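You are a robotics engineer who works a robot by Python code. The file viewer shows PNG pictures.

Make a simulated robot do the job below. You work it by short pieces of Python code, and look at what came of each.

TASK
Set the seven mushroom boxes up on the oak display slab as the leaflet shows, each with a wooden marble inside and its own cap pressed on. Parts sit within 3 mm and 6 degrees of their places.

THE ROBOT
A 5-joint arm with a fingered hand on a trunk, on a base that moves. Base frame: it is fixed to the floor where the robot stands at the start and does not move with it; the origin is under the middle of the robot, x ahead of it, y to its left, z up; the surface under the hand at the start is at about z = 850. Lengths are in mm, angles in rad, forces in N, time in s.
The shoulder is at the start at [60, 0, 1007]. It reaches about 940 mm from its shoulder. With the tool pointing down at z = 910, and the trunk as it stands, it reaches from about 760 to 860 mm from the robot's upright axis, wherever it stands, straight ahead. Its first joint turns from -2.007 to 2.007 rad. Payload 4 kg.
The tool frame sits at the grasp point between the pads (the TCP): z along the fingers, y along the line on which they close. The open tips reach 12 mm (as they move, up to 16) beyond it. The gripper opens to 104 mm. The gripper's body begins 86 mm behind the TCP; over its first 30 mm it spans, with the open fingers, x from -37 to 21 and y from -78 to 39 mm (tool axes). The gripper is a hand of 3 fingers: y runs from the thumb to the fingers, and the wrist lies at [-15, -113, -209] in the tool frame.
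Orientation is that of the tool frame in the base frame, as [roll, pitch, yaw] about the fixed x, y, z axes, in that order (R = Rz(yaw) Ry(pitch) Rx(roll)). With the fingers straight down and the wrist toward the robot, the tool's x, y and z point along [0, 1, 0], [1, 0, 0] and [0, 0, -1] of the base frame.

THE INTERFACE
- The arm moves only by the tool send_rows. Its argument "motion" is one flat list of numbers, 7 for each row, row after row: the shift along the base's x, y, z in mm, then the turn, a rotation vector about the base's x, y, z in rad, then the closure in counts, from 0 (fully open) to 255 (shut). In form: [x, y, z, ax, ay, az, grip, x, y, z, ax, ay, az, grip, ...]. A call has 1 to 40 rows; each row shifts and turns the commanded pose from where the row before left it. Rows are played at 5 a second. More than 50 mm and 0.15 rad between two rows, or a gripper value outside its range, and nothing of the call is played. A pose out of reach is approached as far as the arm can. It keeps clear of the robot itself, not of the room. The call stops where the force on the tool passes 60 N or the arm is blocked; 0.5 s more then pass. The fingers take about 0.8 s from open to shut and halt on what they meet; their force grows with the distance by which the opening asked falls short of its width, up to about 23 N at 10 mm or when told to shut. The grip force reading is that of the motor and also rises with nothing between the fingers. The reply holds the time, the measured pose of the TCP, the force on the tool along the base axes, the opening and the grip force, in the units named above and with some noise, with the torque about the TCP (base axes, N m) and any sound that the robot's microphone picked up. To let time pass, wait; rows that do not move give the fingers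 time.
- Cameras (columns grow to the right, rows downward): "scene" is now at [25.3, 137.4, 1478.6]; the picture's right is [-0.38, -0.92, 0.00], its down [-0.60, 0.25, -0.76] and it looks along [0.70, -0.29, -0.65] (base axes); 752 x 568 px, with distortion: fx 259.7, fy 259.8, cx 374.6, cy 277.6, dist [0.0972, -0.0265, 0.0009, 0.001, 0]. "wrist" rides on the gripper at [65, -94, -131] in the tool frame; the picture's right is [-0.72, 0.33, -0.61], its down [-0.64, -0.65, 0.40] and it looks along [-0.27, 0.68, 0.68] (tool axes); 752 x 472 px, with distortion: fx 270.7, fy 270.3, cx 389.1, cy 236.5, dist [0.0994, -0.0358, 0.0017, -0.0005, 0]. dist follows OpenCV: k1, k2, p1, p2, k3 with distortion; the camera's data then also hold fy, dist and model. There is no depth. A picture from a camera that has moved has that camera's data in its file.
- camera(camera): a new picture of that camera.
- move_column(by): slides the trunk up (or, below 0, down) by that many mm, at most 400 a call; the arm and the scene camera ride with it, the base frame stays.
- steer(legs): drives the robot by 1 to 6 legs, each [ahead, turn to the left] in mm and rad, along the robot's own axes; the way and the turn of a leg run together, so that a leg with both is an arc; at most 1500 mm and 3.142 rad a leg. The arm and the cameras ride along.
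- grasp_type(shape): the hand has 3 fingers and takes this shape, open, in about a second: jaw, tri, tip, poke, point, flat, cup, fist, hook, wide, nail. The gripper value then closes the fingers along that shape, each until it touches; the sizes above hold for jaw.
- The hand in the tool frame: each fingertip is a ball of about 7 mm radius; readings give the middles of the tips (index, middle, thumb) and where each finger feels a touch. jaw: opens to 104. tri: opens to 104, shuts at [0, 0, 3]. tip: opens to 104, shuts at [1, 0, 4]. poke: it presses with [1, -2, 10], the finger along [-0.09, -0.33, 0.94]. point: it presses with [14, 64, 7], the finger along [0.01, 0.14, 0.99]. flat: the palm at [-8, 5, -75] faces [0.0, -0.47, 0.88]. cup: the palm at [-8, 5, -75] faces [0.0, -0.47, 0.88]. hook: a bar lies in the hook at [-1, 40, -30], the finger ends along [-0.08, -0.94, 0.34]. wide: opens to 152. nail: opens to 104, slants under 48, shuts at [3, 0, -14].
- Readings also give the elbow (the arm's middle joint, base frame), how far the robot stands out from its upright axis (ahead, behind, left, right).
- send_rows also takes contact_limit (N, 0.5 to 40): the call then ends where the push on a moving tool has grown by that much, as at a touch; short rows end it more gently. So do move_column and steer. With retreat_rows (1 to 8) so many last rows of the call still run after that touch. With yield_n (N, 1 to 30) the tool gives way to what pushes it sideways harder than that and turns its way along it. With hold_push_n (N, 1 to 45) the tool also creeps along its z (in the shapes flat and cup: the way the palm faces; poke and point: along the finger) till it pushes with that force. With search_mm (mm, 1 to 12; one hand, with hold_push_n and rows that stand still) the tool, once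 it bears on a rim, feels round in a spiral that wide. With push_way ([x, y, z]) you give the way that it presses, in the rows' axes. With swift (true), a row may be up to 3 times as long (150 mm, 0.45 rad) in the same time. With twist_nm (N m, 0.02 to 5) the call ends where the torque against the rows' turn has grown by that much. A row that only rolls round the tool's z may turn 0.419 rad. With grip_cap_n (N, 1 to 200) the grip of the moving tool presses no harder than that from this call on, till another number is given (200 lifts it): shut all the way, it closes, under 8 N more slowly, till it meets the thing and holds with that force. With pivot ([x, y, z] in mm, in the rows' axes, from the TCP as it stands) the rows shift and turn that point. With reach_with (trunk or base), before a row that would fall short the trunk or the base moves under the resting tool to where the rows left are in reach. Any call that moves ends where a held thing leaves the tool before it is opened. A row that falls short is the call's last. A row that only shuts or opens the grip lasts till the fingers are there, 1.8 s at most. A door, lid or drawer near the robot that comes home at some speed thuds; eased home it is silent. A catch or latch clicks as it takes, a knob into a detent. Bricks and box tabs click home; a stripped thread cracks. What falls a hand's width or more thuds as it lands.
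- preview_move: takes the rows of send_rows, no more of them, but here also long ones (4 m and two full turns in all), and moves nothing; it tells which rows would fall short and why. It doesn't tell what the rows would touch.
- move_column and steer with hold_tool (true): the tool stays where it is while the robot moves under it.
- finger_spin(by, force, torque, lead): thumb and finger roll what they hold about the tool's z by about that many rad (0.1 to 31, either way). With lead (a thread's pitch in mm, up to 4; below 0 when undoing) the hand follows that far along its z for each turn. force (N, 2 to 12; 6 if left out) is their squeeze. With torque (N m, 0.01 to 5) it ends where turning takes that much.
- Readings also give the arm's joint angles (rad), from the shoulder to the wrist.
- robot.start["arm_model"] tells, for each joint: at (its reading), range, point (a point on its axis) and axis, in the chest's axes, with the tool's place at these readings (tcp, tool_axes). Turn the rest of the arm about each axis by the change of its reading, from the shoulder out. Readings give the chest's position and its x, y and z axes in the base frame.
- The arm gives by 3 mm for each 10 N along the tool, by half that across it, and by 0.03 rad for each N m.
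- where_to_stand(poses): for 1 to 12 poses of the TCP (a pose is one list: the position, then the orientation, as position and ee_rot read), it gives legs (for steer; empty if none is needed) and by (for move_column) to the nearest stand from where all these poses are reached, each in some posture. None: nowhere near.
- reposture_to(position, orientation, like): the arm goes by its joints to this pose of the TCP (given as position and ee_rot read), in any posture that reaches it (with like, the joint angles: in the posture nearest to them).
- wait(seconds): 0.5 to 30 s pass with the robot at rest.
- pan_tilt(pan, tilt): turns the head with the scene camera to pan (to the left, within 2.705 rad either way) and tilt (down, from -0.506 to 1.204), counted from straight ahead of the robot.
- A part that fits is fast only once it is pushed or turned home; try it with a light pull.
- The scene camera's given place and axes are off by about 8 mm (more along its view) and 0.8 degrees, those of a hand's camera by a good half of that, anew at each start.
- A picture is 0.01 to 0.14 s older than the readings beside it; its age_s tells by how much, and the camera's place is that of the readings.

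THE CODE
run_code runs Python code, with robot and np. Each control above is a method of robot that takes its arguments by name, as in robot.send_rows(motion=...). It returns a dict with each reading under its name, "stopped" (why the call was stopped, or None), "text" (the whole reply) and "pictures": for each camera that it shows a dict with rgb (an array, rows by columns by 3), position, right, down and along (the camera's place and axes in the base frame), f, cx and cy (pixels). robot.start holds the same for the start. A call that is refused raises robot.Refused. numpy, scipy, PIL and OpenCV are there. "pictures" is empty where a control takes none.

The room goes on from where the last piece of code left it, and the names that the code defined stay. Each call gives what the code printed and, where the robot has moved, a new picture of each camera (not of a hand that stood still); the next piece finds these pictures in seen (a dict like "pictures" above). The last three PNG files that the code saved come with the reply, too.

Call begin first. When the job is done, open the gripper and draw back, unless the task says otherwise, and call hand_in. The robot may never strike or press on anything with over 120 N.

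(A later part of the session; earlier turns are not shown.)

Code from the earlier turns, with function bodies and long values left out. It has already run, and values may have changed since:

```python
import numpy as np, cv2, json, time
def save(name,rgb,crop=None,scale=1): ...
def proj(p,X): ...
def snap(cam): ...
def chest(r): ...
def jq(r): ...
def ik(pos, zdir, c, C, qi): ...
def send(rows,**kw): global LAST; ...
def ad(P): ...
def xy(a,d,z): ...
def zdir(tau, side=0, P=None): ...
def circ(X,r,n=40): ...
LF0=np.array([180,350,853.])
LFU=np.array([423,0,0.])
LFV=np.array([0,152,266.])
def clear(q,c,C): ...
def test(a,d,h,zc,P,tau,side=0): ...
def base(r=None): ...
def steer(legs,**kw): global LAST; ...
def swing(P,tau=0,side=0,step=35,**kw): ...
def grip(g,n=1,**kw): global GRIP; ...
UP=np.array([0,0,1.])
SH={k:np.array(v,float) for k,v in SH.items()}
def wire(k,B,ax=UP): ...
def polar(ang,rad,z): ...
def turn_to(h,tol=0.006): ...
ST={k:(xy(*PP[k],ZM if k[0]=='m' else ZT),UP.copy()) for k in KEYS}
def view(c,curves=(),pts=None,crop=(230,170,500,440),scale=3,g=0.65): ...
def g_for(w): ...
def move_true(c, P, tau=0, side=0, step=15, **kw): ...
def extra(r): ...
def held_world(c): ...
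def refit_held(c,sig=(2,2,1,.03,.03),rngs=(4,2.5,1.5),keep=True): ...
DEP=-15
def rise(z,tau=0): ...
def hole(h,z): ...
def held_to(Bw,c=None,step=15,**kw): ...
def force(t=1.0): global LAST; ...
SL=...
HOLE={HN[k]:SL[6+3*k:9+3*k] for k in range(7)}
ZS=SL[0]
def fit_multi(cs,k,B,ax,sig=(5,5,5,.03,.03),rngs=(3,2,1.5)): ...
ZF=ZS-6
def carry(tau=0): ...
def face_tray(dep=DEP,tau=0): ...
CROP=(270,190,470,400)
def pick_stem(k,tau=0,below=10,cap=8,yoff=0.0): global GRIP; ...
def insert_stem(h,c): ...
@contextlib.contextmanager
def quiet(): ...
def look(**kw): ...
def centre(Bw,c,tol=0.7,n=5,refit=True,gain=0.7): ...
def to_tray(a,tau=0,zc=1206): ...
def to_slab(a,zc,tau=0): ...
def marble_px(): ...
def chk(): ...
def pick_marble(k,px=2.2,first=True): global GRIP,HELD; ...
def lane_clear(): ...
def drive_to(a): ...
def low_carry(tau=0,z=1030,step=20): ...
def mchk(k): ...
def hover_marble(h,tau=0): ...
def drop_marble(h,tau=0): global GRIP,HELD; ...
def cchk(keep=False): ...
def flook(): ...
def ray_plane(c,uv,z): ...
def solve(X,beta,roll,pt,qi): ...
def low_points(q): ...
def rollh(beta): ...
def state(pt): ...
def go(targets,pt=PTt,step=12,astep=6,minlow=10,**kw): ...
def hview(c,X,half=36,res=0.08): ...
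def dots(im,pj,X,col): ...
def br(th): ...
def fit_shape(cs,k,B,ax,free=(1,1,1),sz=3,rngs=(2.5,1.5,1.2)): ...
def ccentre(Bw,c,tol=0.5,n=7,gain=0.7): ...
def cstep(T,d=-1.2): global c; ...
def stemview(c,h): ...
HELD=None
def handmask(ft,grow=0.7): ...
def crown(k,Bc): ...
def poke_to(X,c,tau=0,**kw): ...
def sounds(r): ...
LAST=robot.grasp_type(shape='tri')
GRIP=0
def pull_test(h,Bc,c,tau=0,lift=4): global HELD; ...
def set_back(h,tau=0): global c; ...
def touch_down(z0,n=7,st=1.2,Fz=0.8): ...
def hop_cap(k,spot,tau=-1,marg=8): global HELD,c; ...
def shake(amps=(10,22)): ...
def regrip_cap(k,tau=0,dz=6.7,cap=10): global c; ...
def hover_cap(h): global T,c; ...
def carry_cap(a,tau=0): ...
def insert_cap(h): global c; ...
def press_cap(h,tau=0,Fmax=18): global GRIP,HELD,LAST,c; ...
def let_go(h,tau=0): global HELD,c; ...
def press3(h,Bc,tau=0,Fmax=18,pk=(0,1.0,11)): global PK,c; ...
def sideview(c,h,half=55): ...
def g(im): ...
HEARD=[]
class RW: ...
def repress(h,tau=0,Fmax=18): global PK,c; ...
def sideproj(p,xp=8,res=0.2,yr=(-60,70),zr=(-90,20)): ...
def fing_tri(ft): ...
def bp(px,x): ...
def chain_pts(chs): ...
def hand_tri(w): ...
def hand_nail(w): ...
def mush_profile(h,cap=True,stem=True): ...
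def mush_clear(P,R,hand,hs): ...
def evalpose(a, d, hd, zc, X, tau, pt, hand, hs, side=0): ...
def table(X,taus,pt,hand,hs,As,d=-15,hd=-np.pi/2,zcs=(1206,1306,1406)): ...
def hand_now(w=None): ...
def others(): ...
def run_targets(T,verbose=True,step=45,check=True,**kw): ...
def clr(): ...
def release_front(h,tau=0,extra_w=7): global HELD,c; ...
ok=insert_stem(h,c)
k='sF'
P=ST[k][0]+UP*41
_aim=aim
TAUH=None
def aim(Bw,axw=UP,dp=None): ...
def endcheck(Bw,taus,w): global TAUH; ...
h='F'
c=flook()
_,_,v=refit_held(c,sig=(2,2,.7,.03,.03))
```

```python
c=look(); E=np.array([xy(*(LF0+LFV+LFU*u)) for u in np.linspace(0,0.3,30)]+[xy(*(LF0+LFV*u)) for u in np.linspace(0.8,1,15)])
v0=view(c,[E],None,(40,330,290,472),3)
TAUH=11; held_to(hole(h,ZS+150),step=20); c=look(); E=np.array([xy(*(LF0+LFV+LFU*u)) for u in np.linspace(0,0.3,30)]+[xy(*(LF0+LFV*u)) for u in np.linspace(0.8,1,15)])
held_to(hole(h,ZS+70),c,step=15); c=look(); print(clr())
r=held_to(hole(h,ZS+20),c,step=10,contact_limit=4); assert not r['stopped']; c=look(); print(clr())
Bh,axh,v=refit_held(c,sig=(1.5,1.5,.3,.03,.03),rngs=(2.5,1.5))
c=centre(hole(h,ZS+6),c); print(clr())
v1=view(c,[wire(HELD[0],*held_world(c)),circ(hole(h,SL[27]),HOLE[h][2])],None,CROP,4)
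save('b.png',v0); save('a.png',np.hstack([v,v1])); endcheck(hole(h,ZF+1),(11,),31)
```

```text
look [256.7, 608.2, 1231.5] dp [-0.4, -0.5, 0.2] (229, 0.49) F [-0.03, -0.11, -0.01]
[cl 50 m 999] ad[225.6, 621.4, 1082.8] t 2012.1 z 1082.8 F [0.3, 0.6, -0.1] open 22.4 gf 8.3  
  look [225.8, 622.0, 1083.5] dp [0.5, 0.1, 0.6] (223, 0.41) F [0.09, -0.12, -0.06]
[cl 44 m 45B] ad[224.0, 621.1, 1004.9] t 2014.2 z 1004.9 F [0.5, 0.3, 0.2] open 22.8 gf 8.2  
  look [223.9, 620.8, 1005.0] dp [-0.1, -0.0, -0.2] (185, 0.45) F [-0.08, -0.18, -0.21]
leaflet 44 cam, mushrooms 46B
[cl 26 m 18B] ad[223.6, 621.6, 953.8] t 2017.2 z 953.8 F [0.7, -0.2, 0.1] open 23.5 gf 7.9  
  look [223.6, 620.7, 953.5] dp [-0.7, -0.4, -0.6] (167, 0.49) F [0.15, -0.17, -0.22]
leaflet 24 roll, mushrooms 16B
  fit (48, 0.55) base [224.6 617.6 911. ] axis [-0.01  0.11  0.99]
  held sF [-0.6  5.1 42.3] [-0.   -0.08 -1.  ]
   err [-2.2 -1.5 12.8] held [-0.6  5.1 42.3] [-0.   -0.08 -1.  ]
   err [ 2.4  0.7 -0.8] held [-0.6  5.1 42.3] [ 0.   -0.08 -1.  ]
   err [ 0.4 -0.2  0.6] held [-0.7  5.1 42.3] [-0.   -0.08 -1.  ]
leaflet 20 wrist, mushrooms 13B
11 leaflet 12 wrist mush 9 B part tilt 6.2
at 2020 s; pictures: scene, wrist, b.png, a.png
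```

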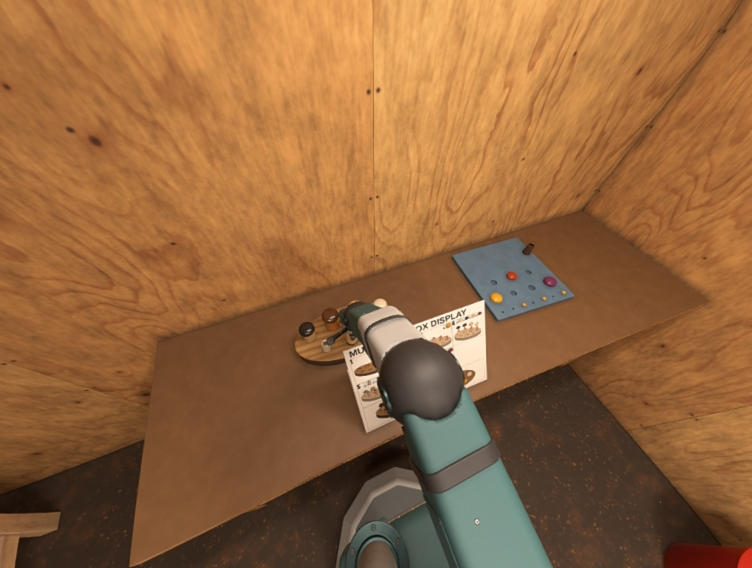

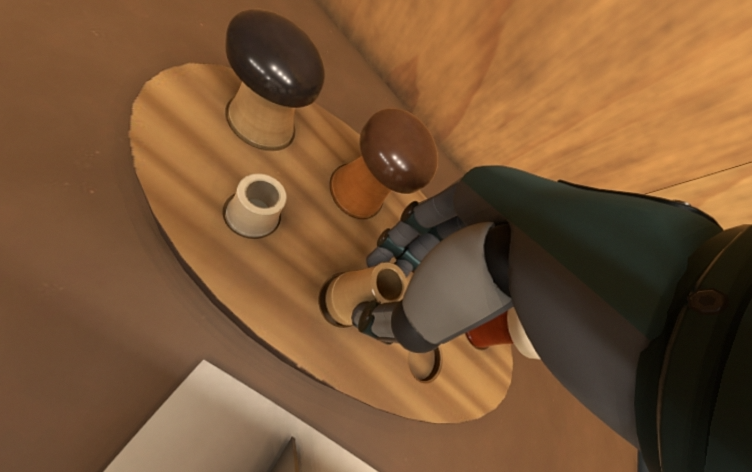

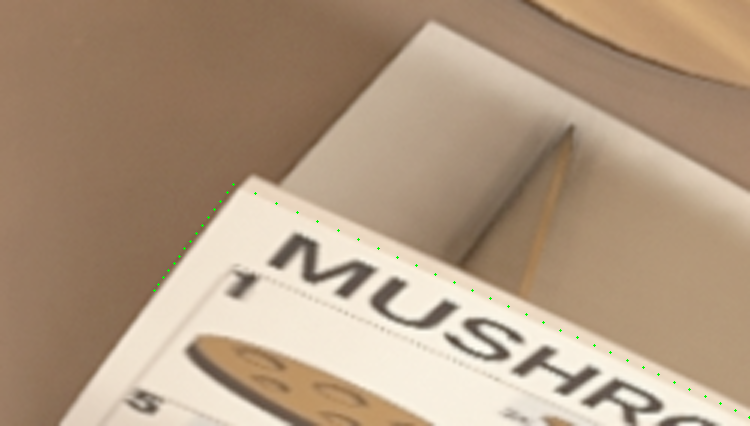

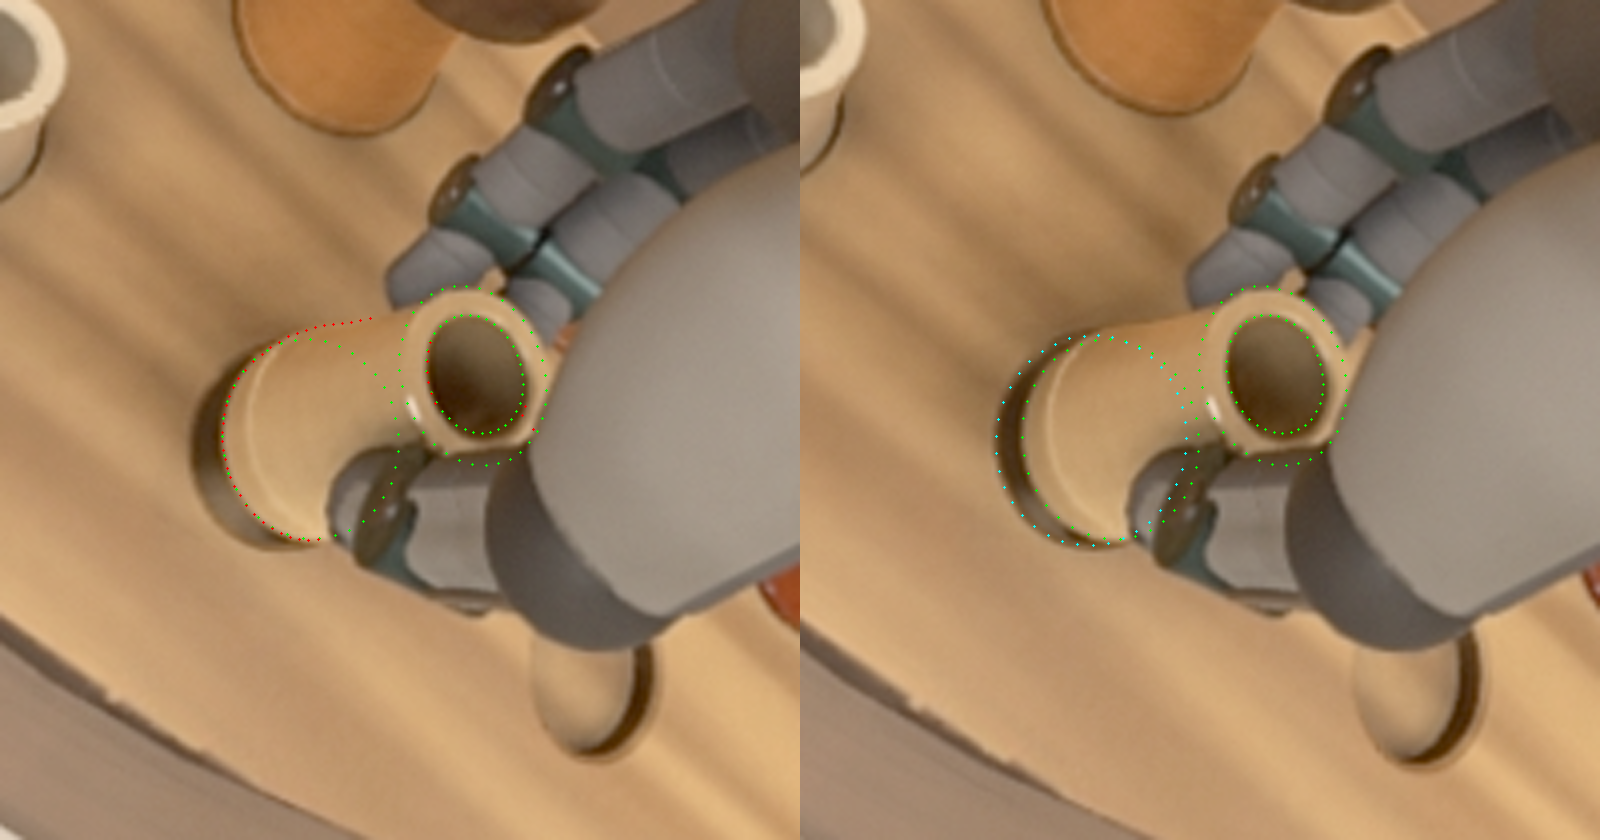

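```python
LF0=LF0+np.array([0,2.5,0])
def leafpatch():
    p=snap('scene'); uv=proj(p,np.array([xy(*(LF0+LFV*0.85+LFU*0.9))]))[0]; u,v=int(uv[0]),int(uv[1]); g=cv2.cvtColor(p['rgb'],cv2.COLOR_RGB2GRAY).astype(np.float32); return g,(u,v)
def leafshift(ref):
    g0,(u,v)=ref; g=cv2.cvtColor(snap('scene')['rgb'],cv2.COLOR_RGB2GRAY).astype(np.float32); n=24; w=cv2.createHanningWindow((2*n,2*n),cv2.CV_32F)
    return np.round(cv2.phaseCorrelate(g0[v-n:v+n,u-n:u+n].copy(),g[v-n:v+n,u-n:u+n].copy(),w)[0],2)
def insert_tilted(h,zok=3.8):
    global c
    ref=leafpatch(); print(ref[1]); Bw=hole(h,ZF)
    for i in range(14):
        send([[0,0,-1.5,0,0,0,GRIP]]); F=force(0.5)
        with quiet(): c=look()
        e=held_world(c)[0]-Bw; print('   base',ad(e).round(1),F,LAST['opening'],clr(),leafshift(ref))
        if F[2]>1.5:
            if e[2]<zok: return True
            send([[-e[0]*.7,-e[1]*.7,2.5,0,0,0,GRIP]])
        elif e[2]<1.5: return True
        elif e[2]>6.5 and np.linalg.norm(e[:2])>0.9: send([[-e[0]*.6,-e[1]*.6,0,0,0,0,GRIP]])
    return False
ok=insert_tilted(h); print(ok)
if ok: release_front(h,11,6)
```

```text
(470, 322)
   base [ 0.4  0.1 11.2] [ 0.09  0.18 -0.26] 23.4 leaflet 18 wrist, mushrooms 12B [-0.    0.01]
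   base [ 0.  -0.6  9.9] [ 0.08  0.19 -0.12] 23.4 leaflet 16 wrist, mushrooms 14B [-0.02  0.03]
   base [ 0.1 -0.1  7.8] [ 0.02 -0.36 -0.18] 22.1 leaflet 16 wrist, mushrooms 13B [-0.01  0.01]
   base [ 0.8 -1.1  6.7] [ 0.31  0.45 -0.06] 22.1 leaflet 13 wrist, mushrooms 12B [-0.01  0.02]
   base [0.4 0.4 6.1] [-0.44  0.35  0.87] 22.2 leaflet 14 wrist, mushrooms 12B [-0.02 -0.  ]
   base [0.3 0.4 5.8] [-0.82  0.82  3.22] 22.3 leaflet 14 wrist, mushrooms 11B [-0.07 -0.01]
   base [-0.2  0.6  6.6] [-0.31 -0.35  0.35] 22.3 leaflet 15 wrist, mushrooms 11B [-0.06  0.01]
   base [0.1 0.4 5.7] [-1.2   1.28  2.46] 22.8 leaflet 14 wrist, mushrooms 10B [-0.06  0.02]
   base [0.5 0.4 6. ] [-1.34  0.45  2.76] 23.6 leaflet 14 wrist, mushrooms 11B [-0.08 -0.01]
   base [0.7 0.1 4.7] [-0.89 -0.27  1.48] 23.7 leaflet 13 wrist, mushrooms 10B [-0.05  0.01]
   base [ 0.4 -0.3  3.4] [-0.04 -0.21 -0.23] 23.7 leaflet 12 wrist, mushrooms 10B [-0.01  0.  ]
   base [-0.   0.2  2.7] [-0.5  -0.31 -0.19] 23.7 leaflet 12 wrist, mushrooms 11B [-0.04  0.02]
   base [-0.1 -0.1  1.2] [ 0.22 -0.63  0.25] 21.8 leaflet 10 wrist, mushrooms 10B [-0.05  0.03]
True
leaflet 11 wrist, mushrooms 8B 31.0 ['fingertips: [[9.0, 21.5, 4.7], [-9.1, 22.6, 4.1], [-1.7, -23.7, 3.0]]', "joints allow a turn about the tool's z of: [0.0, 0.0]"]
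  look [225.2, 622.0, 930.3] dp [0.8, 0.6, -0.8] (146, 0.44) F [-0.16, -0.15, -0.61]
[cl 24 m 11B] ad[224.6, 622.3, 960.7] t 2046.0 z 960.7 F [0.0, -0.3, 0.6] open 33.1 gf 0.0  
  look [225.6, 622.0, 960.2] dp [-0.4, -0.9, -0.9] (144, 0.44) F [0.01, 0.12, -0.03]
[cl 44 m 25B] ad[222.0, 622.7, 1007.0] t 2047.5 z 1007.0 F [0.2, -0.3, -0.6] open 32.9 gf 0.1  
  look [222.6, 622.0, 1006.2] dp [-0.2, -0.8, 0.7] (148, 0.39) F [-0.21, 0.12, -0.16]
STANDS [-0.5 -0.1  2.3] [-0.01 -0.01  1.  ] (139, 0.59, [1.25, 0.7, 1.1, 1.29, 1.91])
upright [-0.2  0.2  0.3] (144, 0.67, [0.28, 0.18, 0.46, 0.2, 0.2])
at 2048 s; pictures: scene, wrist, a.png
```

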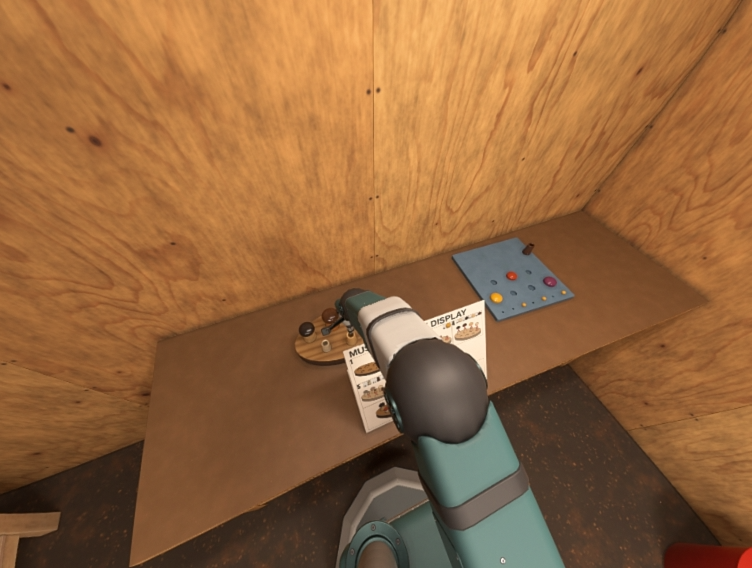

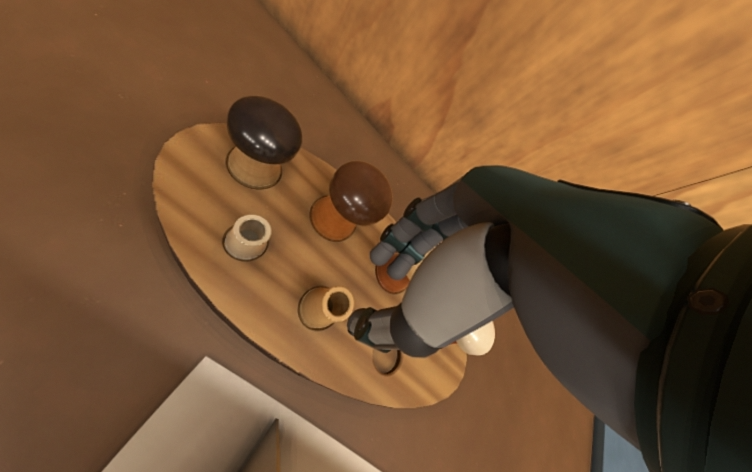

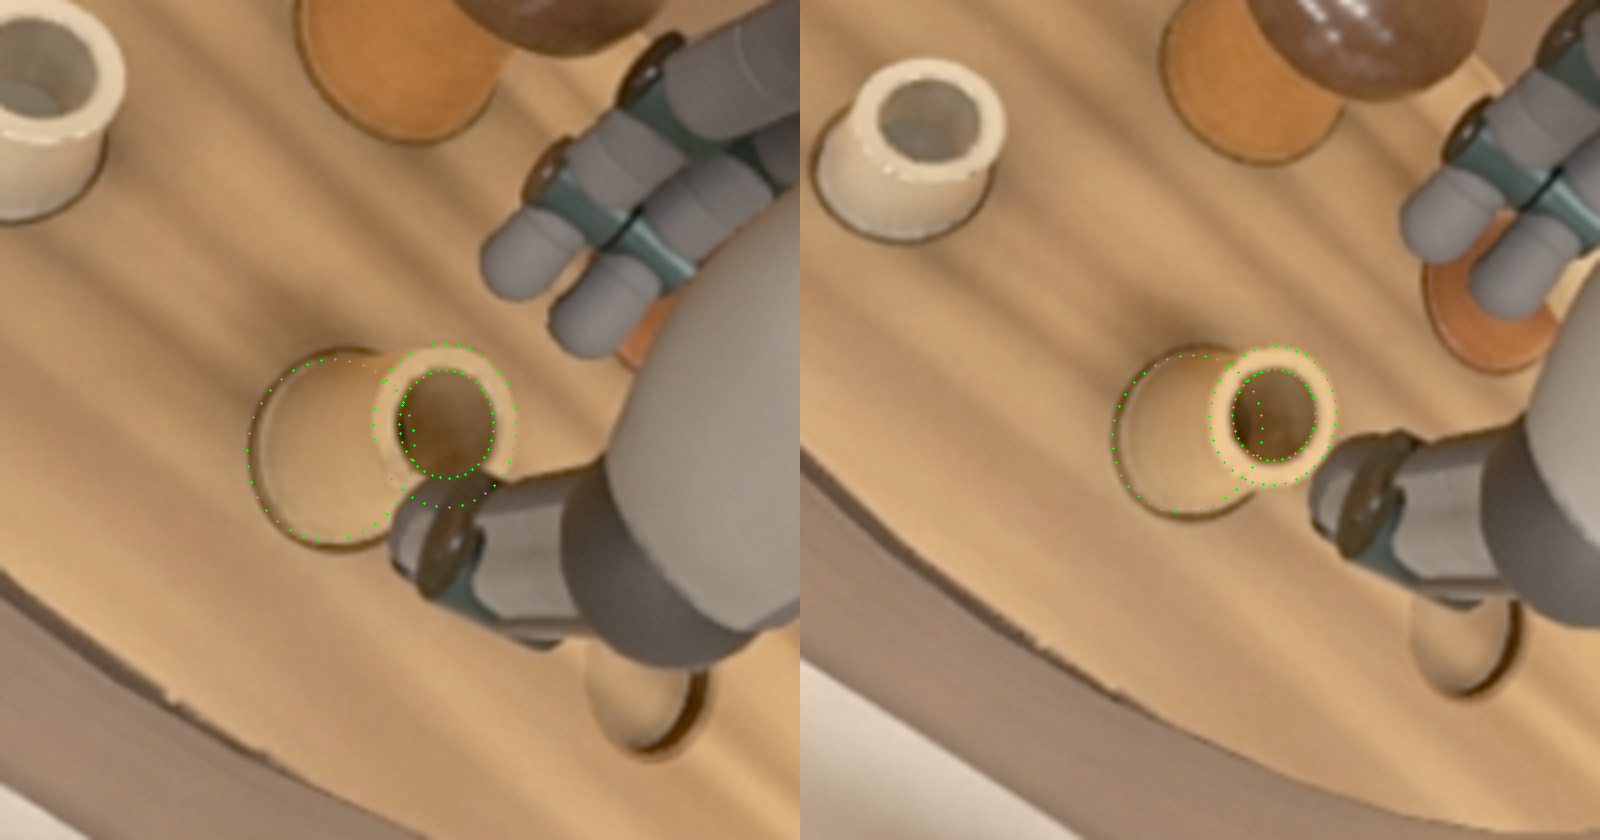

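```python
SKIPM=[]; TAUH=None; rise(1110,11); k='sG'; grip(g_for(2*SH[k][2]+18),2)
to_tray(1070,9); face_tray(DEP,9); print(base())
pick_stem(k,9,9); print(extra(LAST))
```

```text
[cl 44 m 999] ad[224.4, 624.1, 1110.4] t 2049.2 z 1110.4 F [0.3, 0.0, 0.3] open 32.9 gf 0.0  
base [1062.6   -14.27   -1.58]
[cl 536 m 999] ad[1505.3, 456.4, 1227.8] t 2066.8 z 1227.8 F [1.3, 25.1, -0.6] open 42.1 gf 0.1 STOP: stopped in row 17: the force on the tool passed its limit at 73 N (the readings are from after the stop); the commanded pose is now the measured one ['stops so far: 1, the hardest at 73 N', 'stopped in row 17: the force on the tool passed its limit at 73 N (the readings are from after the stop); the commanded pose is now the measured one']
steer [[0.0, 1.571]] -> [1063.799, -14.787, -0.016]  [609.4, -424.2, 1227.2] 2070.9
[cl 80 m 999] ad[1073.3, 661.0, 1199.9] t 2075.2 z 1199.9 F [-0.4, 0.7, -0.3] open 43.4 gf 0.1  ['stops so far: 1, the hardest at 73 N']
[1063.8   -14.79   -0.02]
[cl 418 m 999] ad[1088.8, 745.8, 970.0] t 2077.3 z 970.0 F [-0.8, -0.3, -0.7] open 43.4 gf 0.2  ['stops so far: 1, the hardest at 73 N']
  look [1088.9, 745.0, 969.6] dp [-0.5, -0.4, -0.6] (60, 0.59) F [0.36, -0.21, 0.33]
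  seen [-0.1 -0.   0.2] (107, 0.54)
[cl 424 m 999] ad[1084.1, 744.1, 930.5] t 2078.8 z 930.5 F [-0.4, 0.0, 0.2] open 43.4 gf 0.1  ['stops so far: 1, the hardest at 73 N']
  look [1084.3, 743.2, 930.3] dp [-0.6, -0.3, -0.7] (54, 0.62) F [-0.05, -0.25, 0.31]
[cl 427 m 999] ad[1083.5, 743.3, 909.8] t 2080.6 z 909.8 F [1.1, 0.3, 0.4] open 43.4 gf 0.0  ['stops so far: 1, the hardest at 73 N']
  look [1084.1, 743.6, 909.1] dp [0.7, -0.4, -0.7] (51, 0.69) F [-0.15, 0.05, -0.18]
  look [1086.2, 743.6, 907.6] dp [-0.1, -0.4, -0.6] (47, 0.71) F [0.14, 0.1, -0.06]
 t 2083.8 z 908.5 F [0.13, -0.15, 0.32] open 21.9 gf 5.9  ['stops so far: 1, the hardest at 73 N']
fingertips: [[8.6, 18.5, 4.5], [-8.4, 15.5, 4.3], [-0.2, -18.8, 2.9]]
  look [1086.0, 743.8, 908.5] dp [0.0, 0.0, 0.0] (0, 0.0) F [-0.09, -0.16, 0.49]
  gripped [-0.4  0.1  0.1] [0.02 0.03 1.  ] (50, 0.62)
  held sG [ 1.1  5.2 39.3] [-0.02 -0.12 -0.99]
[cl 426 m 999] ad[1086.6, 743.4, 921.0] t 2085.1 z 921.0 F [0.2, 0.2, 0.3] open 21.1 gf 7.6  ['stops so far: 1, the hardest at 73 N']
  look [1086.7, 743.6, 920.7] dp [0.0, 0.0, 0.0] (0, 0.0) F [-0.34, -0.13, 0.01]
  fit (49, 0.63) base [1083.9  742.3  881.1] axis [0.05 0.05 1.  ]
  held sG [ 2.8  4.7 39.4] [-0.05 -0.1  -0.99]
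[cl 428 m 999] ad[1087.3, 742.4, 1019.3] t 2087.2 z 1019.3 F [-0.3, 0.4, -0.6] open 19.6 gf 7.3  ['stops so far: 1, the hardest at 73 N']
['fingertips: [[8.9, 17.1, 3.4], [-8.4, 15.5, 4.3], [-0.2, -18.8, 2.9]]', 'touch: [[6.9, 12.5, 4.3], [-5.5, 12.0, 7.3], [0.1, -12.7, 3.0]]', "joints allow a turn about the tool's z of: [0.0, 0.0]", 'stops so far: 1, the hardest at 73 N']
at 2087 s; hardest force stop 73 N; pictures: scene, wrist, a.png
```

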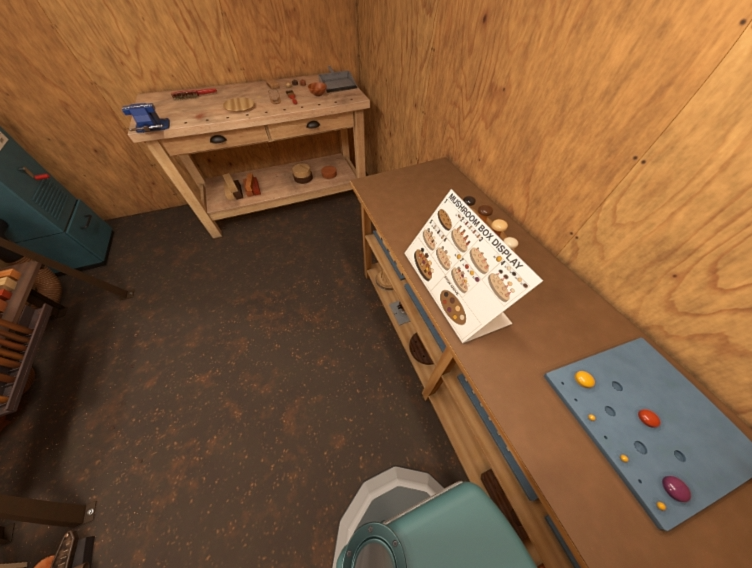

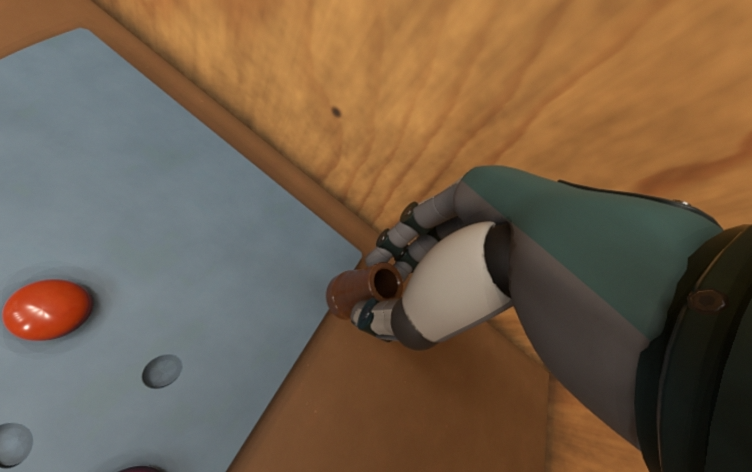

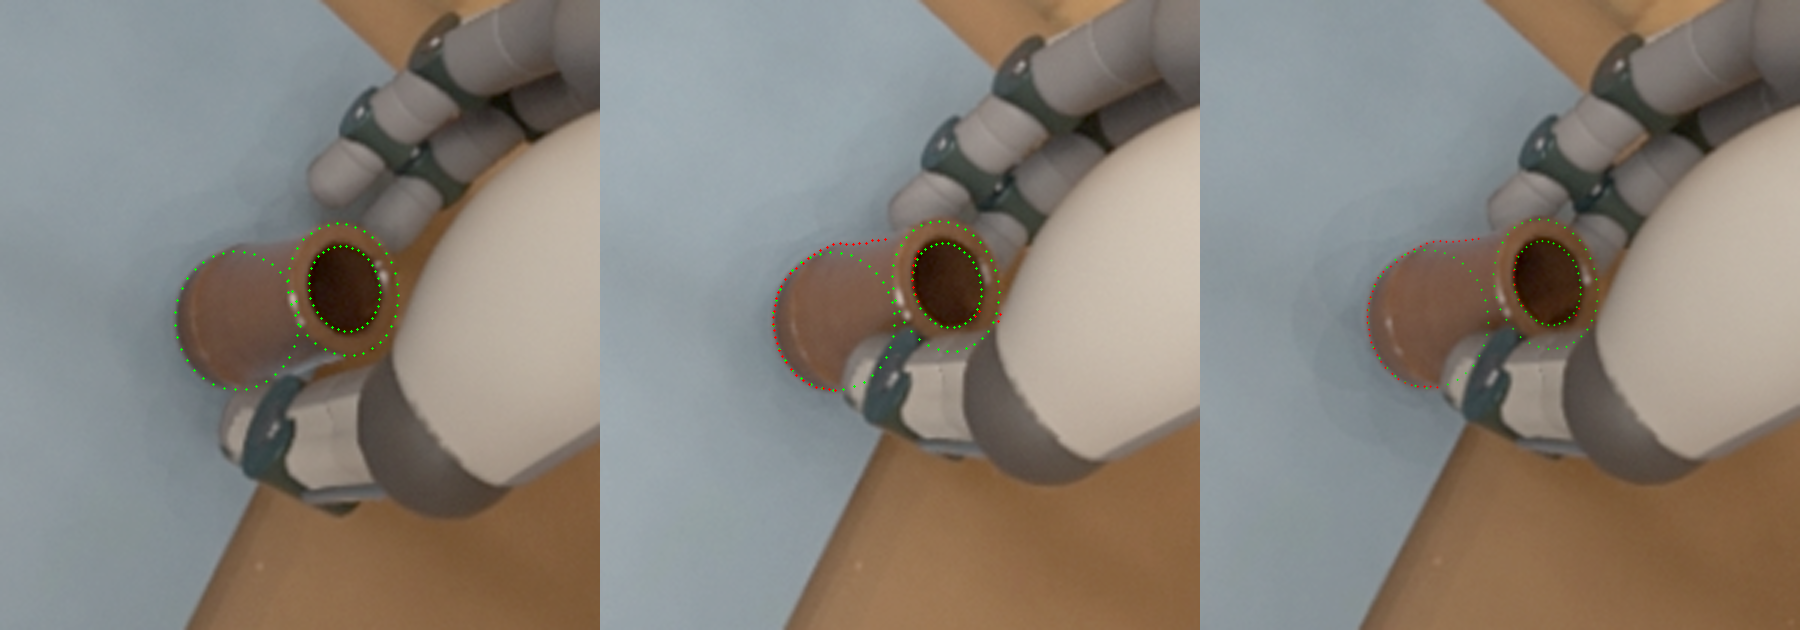

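```python
_send=send
def send(rows,**kw):
    r=_send(rows,**kw)
    if r['stopped'] and 'contact_limit' not in kw: raise RuntimeError('STOPPED '+str(r['stopped']))
    return r
def sounds(r): return [l for l in extra(r) if l.startswith('heard')]
pt0=LAST['head pan, tilt']; print(pt0,HEARD)
LAST=robot.pan_tilt(pan=-0.75,tilt=0.55); p=snap('scene'); print(p['position'])
curves=[np.array([xy(a,d,1228) for d in np.linspace(300,880,30)]) for a in (1567,1630)]+[np.array([xy(a,d,850) for d in np.linspace(313,880,30)]) for a in (1567,1630)]
save('a.png',view(p,curves,None,(150,60,700,520),2))
```

```text
[1.199, 0.902] []
[ 307.6 -907.6 1695.2]
at 2089 s; pictures: scene, wrist, a.png
```

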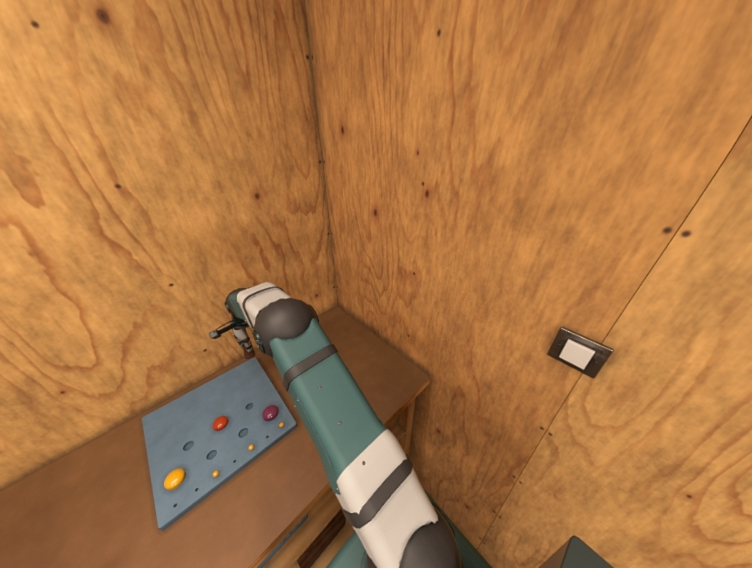

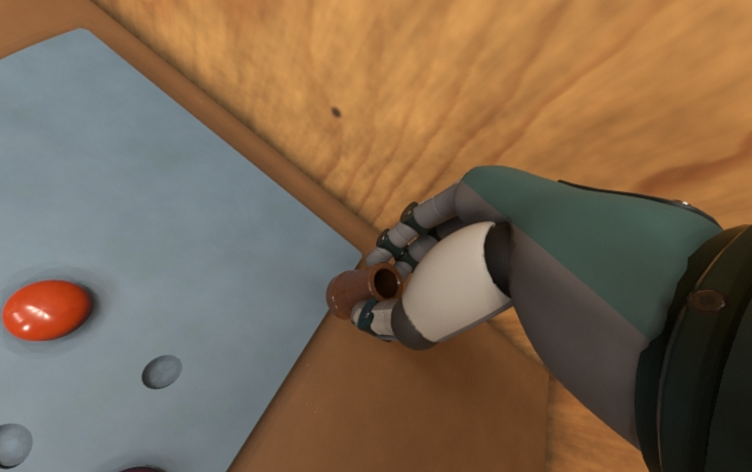

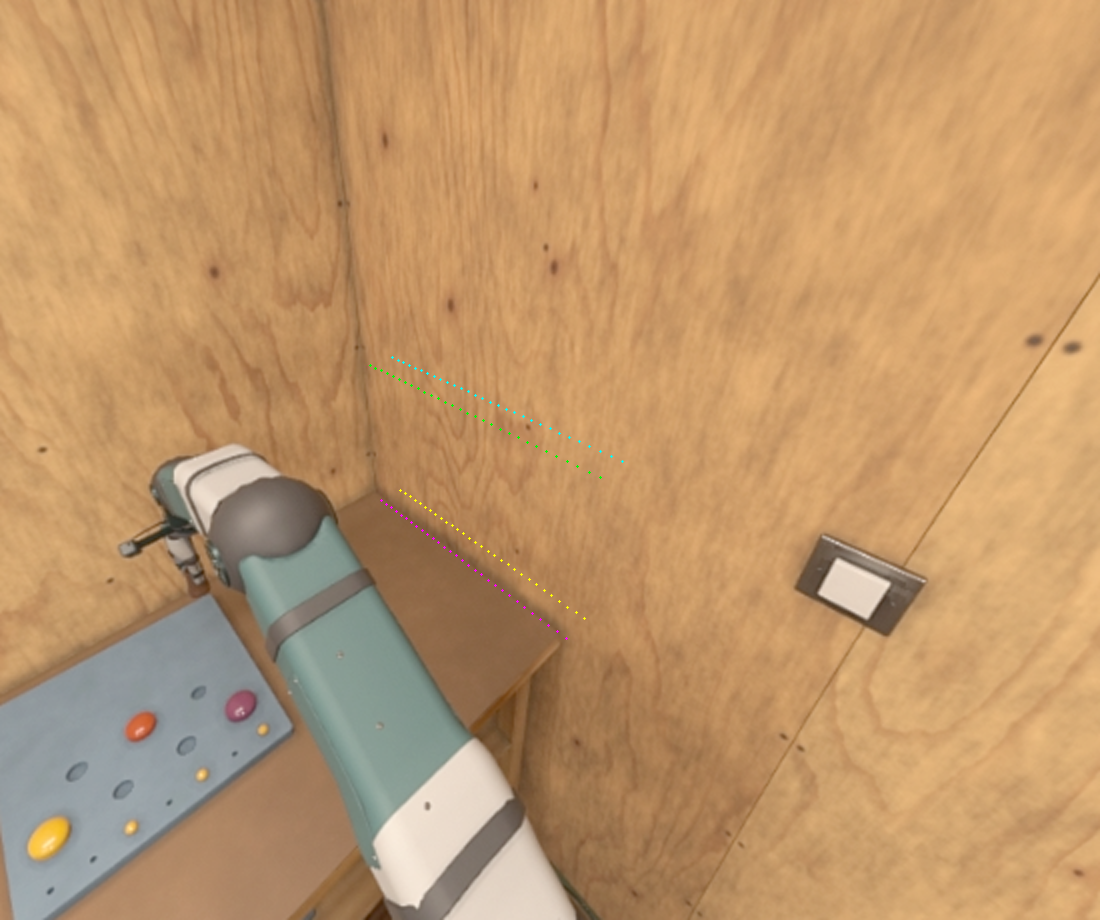

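```python
LAST=robot.pan_tilt(pan=pt0[0],tilt=pt0[1])
_rt=run_targets
def run_targets(T,**kw):
    for X,z in T:
        a=ad(X); assert a[0]<1400 and a[1]<820,('wall',a)
    return _rt(T,**kw)
def leave_tray(tau=0):
    if abs(base()[2])<0.5:
        swing(polar(0,620,1230),tau,step=25)
        if base()[1]>DEP+12: steer([[DEP-base()[1],0]])
        swing(polar(0.52,620,1230),tau,step=25); turn_to(-np.pi/4,0.03)
        swing(polar(1.31,620,1230),tau,step=25); turn_to(-np.pi/2,0.02)
    carry(tau)
h='G'; SKIPM=['G']; to_slab(280,1306,9)
c=flook(); _,_,v=refit_held(c,sig=(2,2,.7,.03,.03)); print(LAST['grip_force'])
endcheck(hole(h,ZF+1.5),(8,9,10,11,12),28); save('a.png',v)
```

```text
base [275.14 -14.22  -1.58] open 20.9
  fit (29, 0.44) base [ 339.8  606.4 1190.4] axis [0.05 0.04 1.  ]
  held sG [ 4.1  4.7 39.3] [-0.05 -0.11 -0.99]
8.3
8 leaflet -1 wrist mush 3 D part tilt 3.3
9 leaflet 3 wrist mush 2 D part tilt 3.9
10 leaflet 8 wrist mush 2 D part tilt 4.7
11 leaflet 12 wrist mush 1 D part tilt 5.5
12 leaflet 16 fore mush 1 D part tilt 6.4
at 2118 s; pictures: scene, wrist, a.png
```

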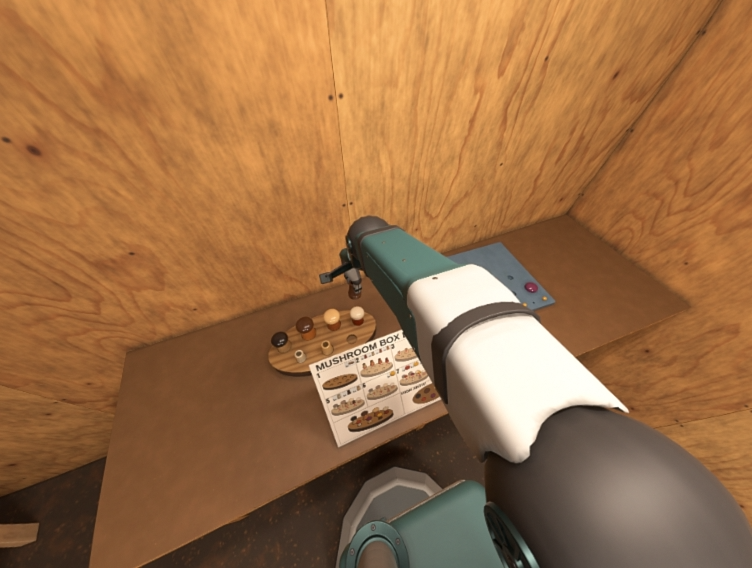

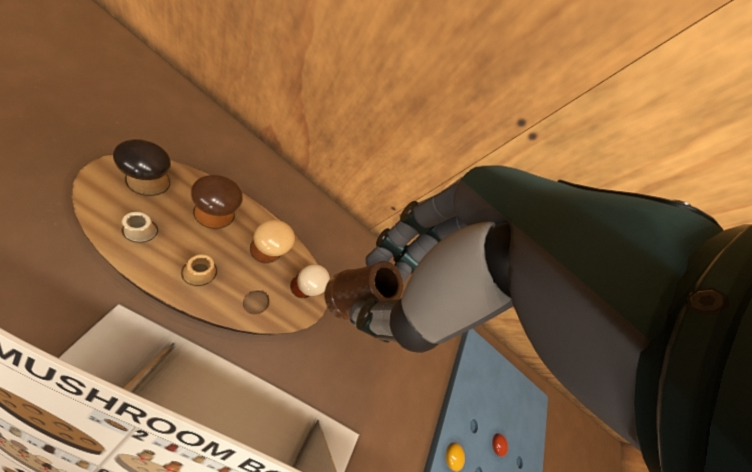

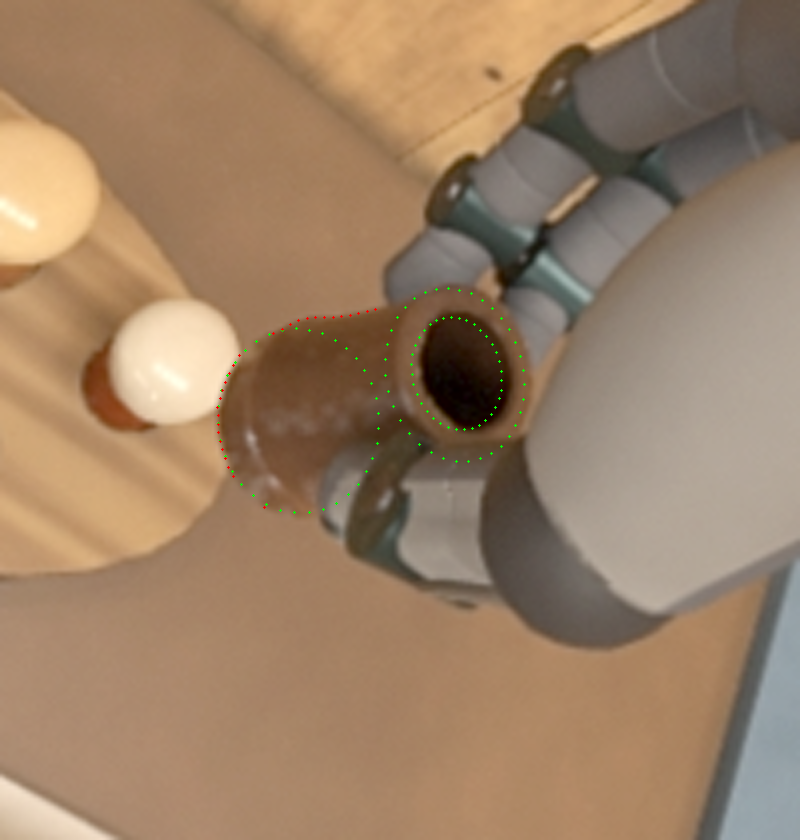

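```python
SIDEH=0
def aim(Bw,axw=UP,dp=None):
    if TAUH is None: return _aim(Bw,axw,dp)
    c_,C_=chest(LAST); Bw=Bw-(np.zeros(3) if dp is None else dp[:3]); P=np.array(Bw,float); q=jq(LAST)
    for _ in range(3):
        q,R,e=ik(P,zdir(TAUH,SIDEH,P),c_,C_,q); P=Bw-R@HELD[1]
    assert e<1
    return P,zdir(TAUH,SIDEH,P)
a0=np.array([-0.085,-0.11,-1]); a0/=np.linalg.norm(a0); HELD=(k,HELD[1],a0)
TAUH=10; SIDEH=0; held_to(hole(h,ZS+120),step=20); c=look()
_,_,v=refit_held(c,sig=(2,2,.5,.04,.04),rngs=(3,2,1.5)); save('a.png',v)
for SIDEH in (0,-2,-4,-6):
    print('side',SIDEH); endcheck(hole(h,ZF+1.5),(10,11,12),28)
```

```text
[cl 55 m 999] ad[321.2, 625.1, 1050.3] t 2120.7 z 1050.3 F [0.0, 0.4, -0.7] open 20.5 gf 8.2  ['stops so far: 1, the hardest at 73 N']
  look [321.1, 624.8, 1051.0] dp [-0.2, -0.1, 0.5] (169, 0.51) F [0.03, 0.19, 0.1]
  fit (43, 0.55) base [ 317.3  622.2 1011.5] axis [0.07 0.1  0.99]
  held sG [ 3.9  4.2 39.4] [-0.08 -0.07 -0.99]
side 0
10 leaflet 8 wrist mush 2 D part tilt 7.3
11 leaflet 12 wrist mush 1 D part tilt 8.2
12 leaflet 17 fore mush 1 D part tilt 9.0
side -2
10 leaflet 9 wrist mush 6 D part tilt 6.7
11 leaflet 13 wrist mush 5 C part tilt 7.6
12 leaflet 17 fore mush 4 C part tilt 8.6
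side -4
10 leaflet 10 wrist mush 3 C part tilt 6.4
11 leaflet 15 wrist mush 2 C part tilt 7.4
12 leaflet 18 fore mush 1 C part tilt 8.4
side -6
10 leaflet 12 wrist mush 1 C part tilt 6.7
11 leaflet 16 wrist mush -0 C part tilt 7.7
12 leaflet 19 fore mush -1 C part tilt 8.7
at 2121 s; pictures: scene, wrist, a.png
```

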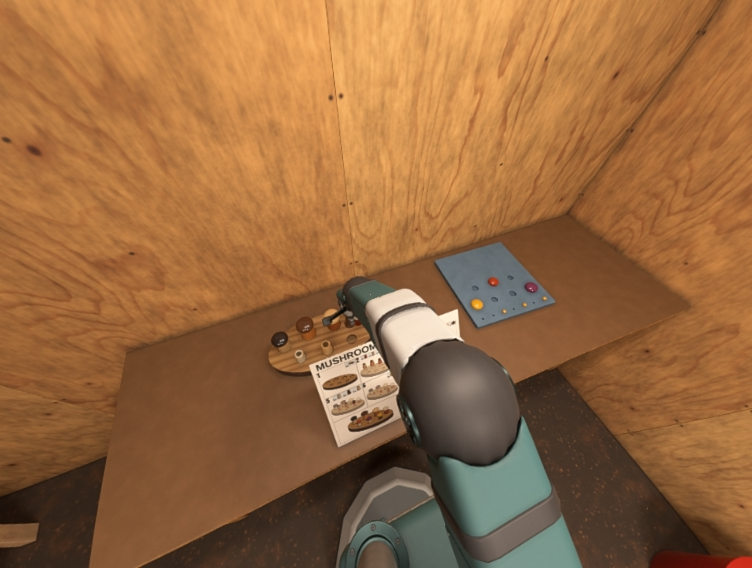

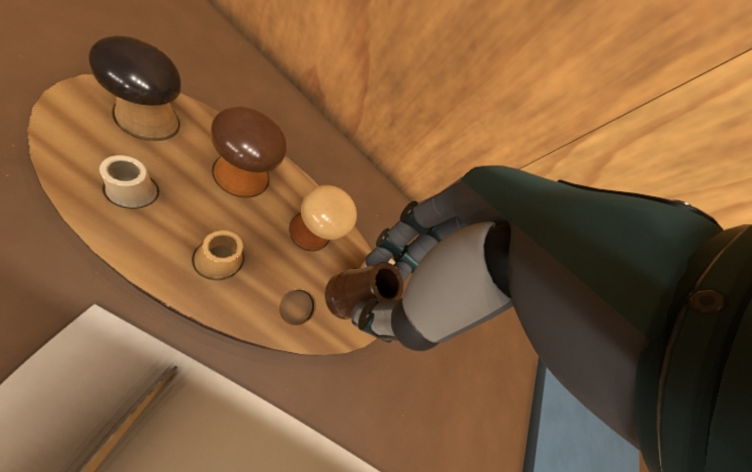

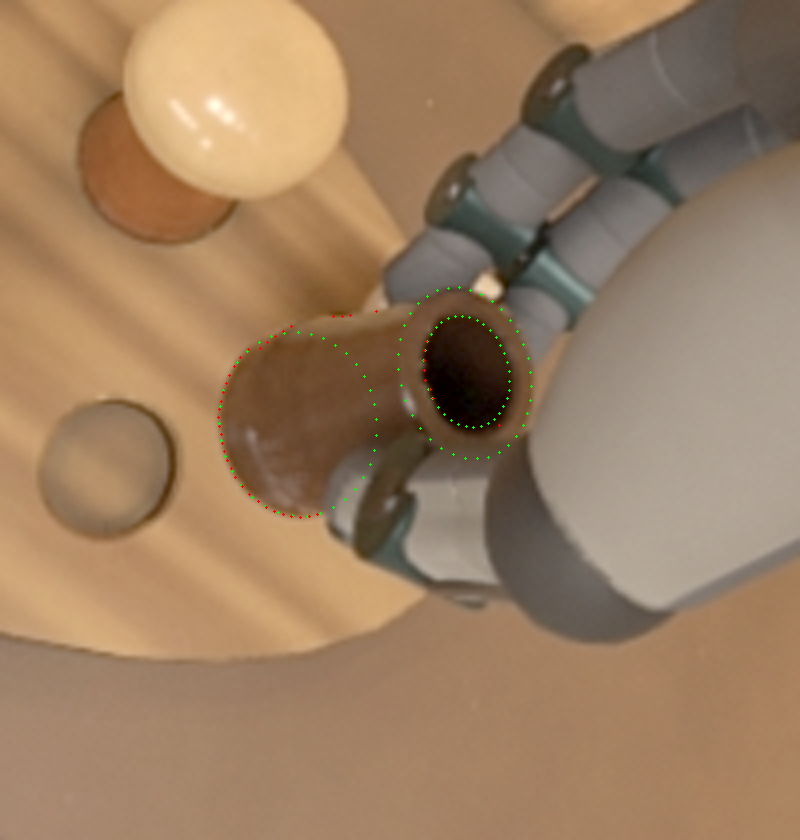

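```python
TAUH=10.4; SIDEH=-2.2
held_to(hole(h,ZS+65),c,step=12); c=look(); print(clr())
r=held_to(hole(h,ZS+35),c,step=8,contact_limit=3); assert not r['stopped']; c=look(); print(clr())
Bh,axh,v=refit_held(c,sig=(1.5,1.5,.3,.03,.03),rngs=(2.5,1.5))
r=held_to(hole(h,ZS+18),c,step=6,contact_limit=3); assert not r['stopped']; c=look(); print(clr())
c=centre(hole(h,ZS+5),c); print(clr())
v1=view(c,[wire(HELD[0],*held_world(c)),circ(hole(h,SL[27]),HOLE[h][2]),wire('cC',*ST['cC'])],None,(270,130,470,340),4)
save('a.png',np.hstack([v,v1])); endcheck(hole(h,ZF+1.5),(TAUH,),27)
```

```text
[cl 34 m 38D] ad[315.7, 628.2, 998.9] t 2122.6 z 998.9 F [0.8, -0.2, 0.1] open 20.6 gf 7.7  ['stops so far: 1, the hardest at 73 N']
  look [317.1, 626.9, 998.4] dp [-0.5, -1.8, -0.6] (151, 0.52) F [0.4, 0.19, 0.25]
leaflet 35 cam, mushrooms 40D
[cl 23 m 21D] ad[316.9, 627.5, 965.6] t 2124.8 z 965.6 F [0.0, -0.4, 0.0] open 21.4 gf 8.0  ['stops so far: 1, the hardest at 73 N']
  look [315.9, 625.9, 965.6] dp [-1.8, 0.6, -0.1] (118, 0.53) F [-0.49, -0.26, -0.14]
leaflet 22 cam, mushrooms 21D
  fit (26, 0.68) base [314.3 622.2 926.1] axis [0.04 0.12 0.99]
  held sG [ 3.2  3.6 39.5] [-0.08 -0.06 -0.99]
[cl 26 m 13D] ad[318.1, 629.0, 950.3] t 2126.4 z 950.3 F [-0.4, -0.1, 0.3] open 19.0 gf 5.8  ['stops so far: 1, the hardest at 73 N']
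  look [318.6, 628.3, 949.9] dp [-0.5, -0.6, -0.6] (91, 0.6) F [-0.46, 0.05, -0.46]
leaflet 26 cam, mushrooms 13D
   err [ 1.7  0.4 13.1] held [ 3.2  3.3 39.5] [-0.08 -0.06 -0.99]
   err [-1.1 -1.2 -0.4] held [ 3.2  3.3 39.5] [-0.08 -0.06 -0.99]
   err [-0.5  0.1  0.2] held [ 3.2  3.3 39.5] [-0.08 -0.06 -0.99]
leaflet 18 wrist, mushrooms 7C
10.4 leaflet 12 wrist mush 4 C part tilt 7.4
at 2129 s; pictures: scene, wrist, a.png
```

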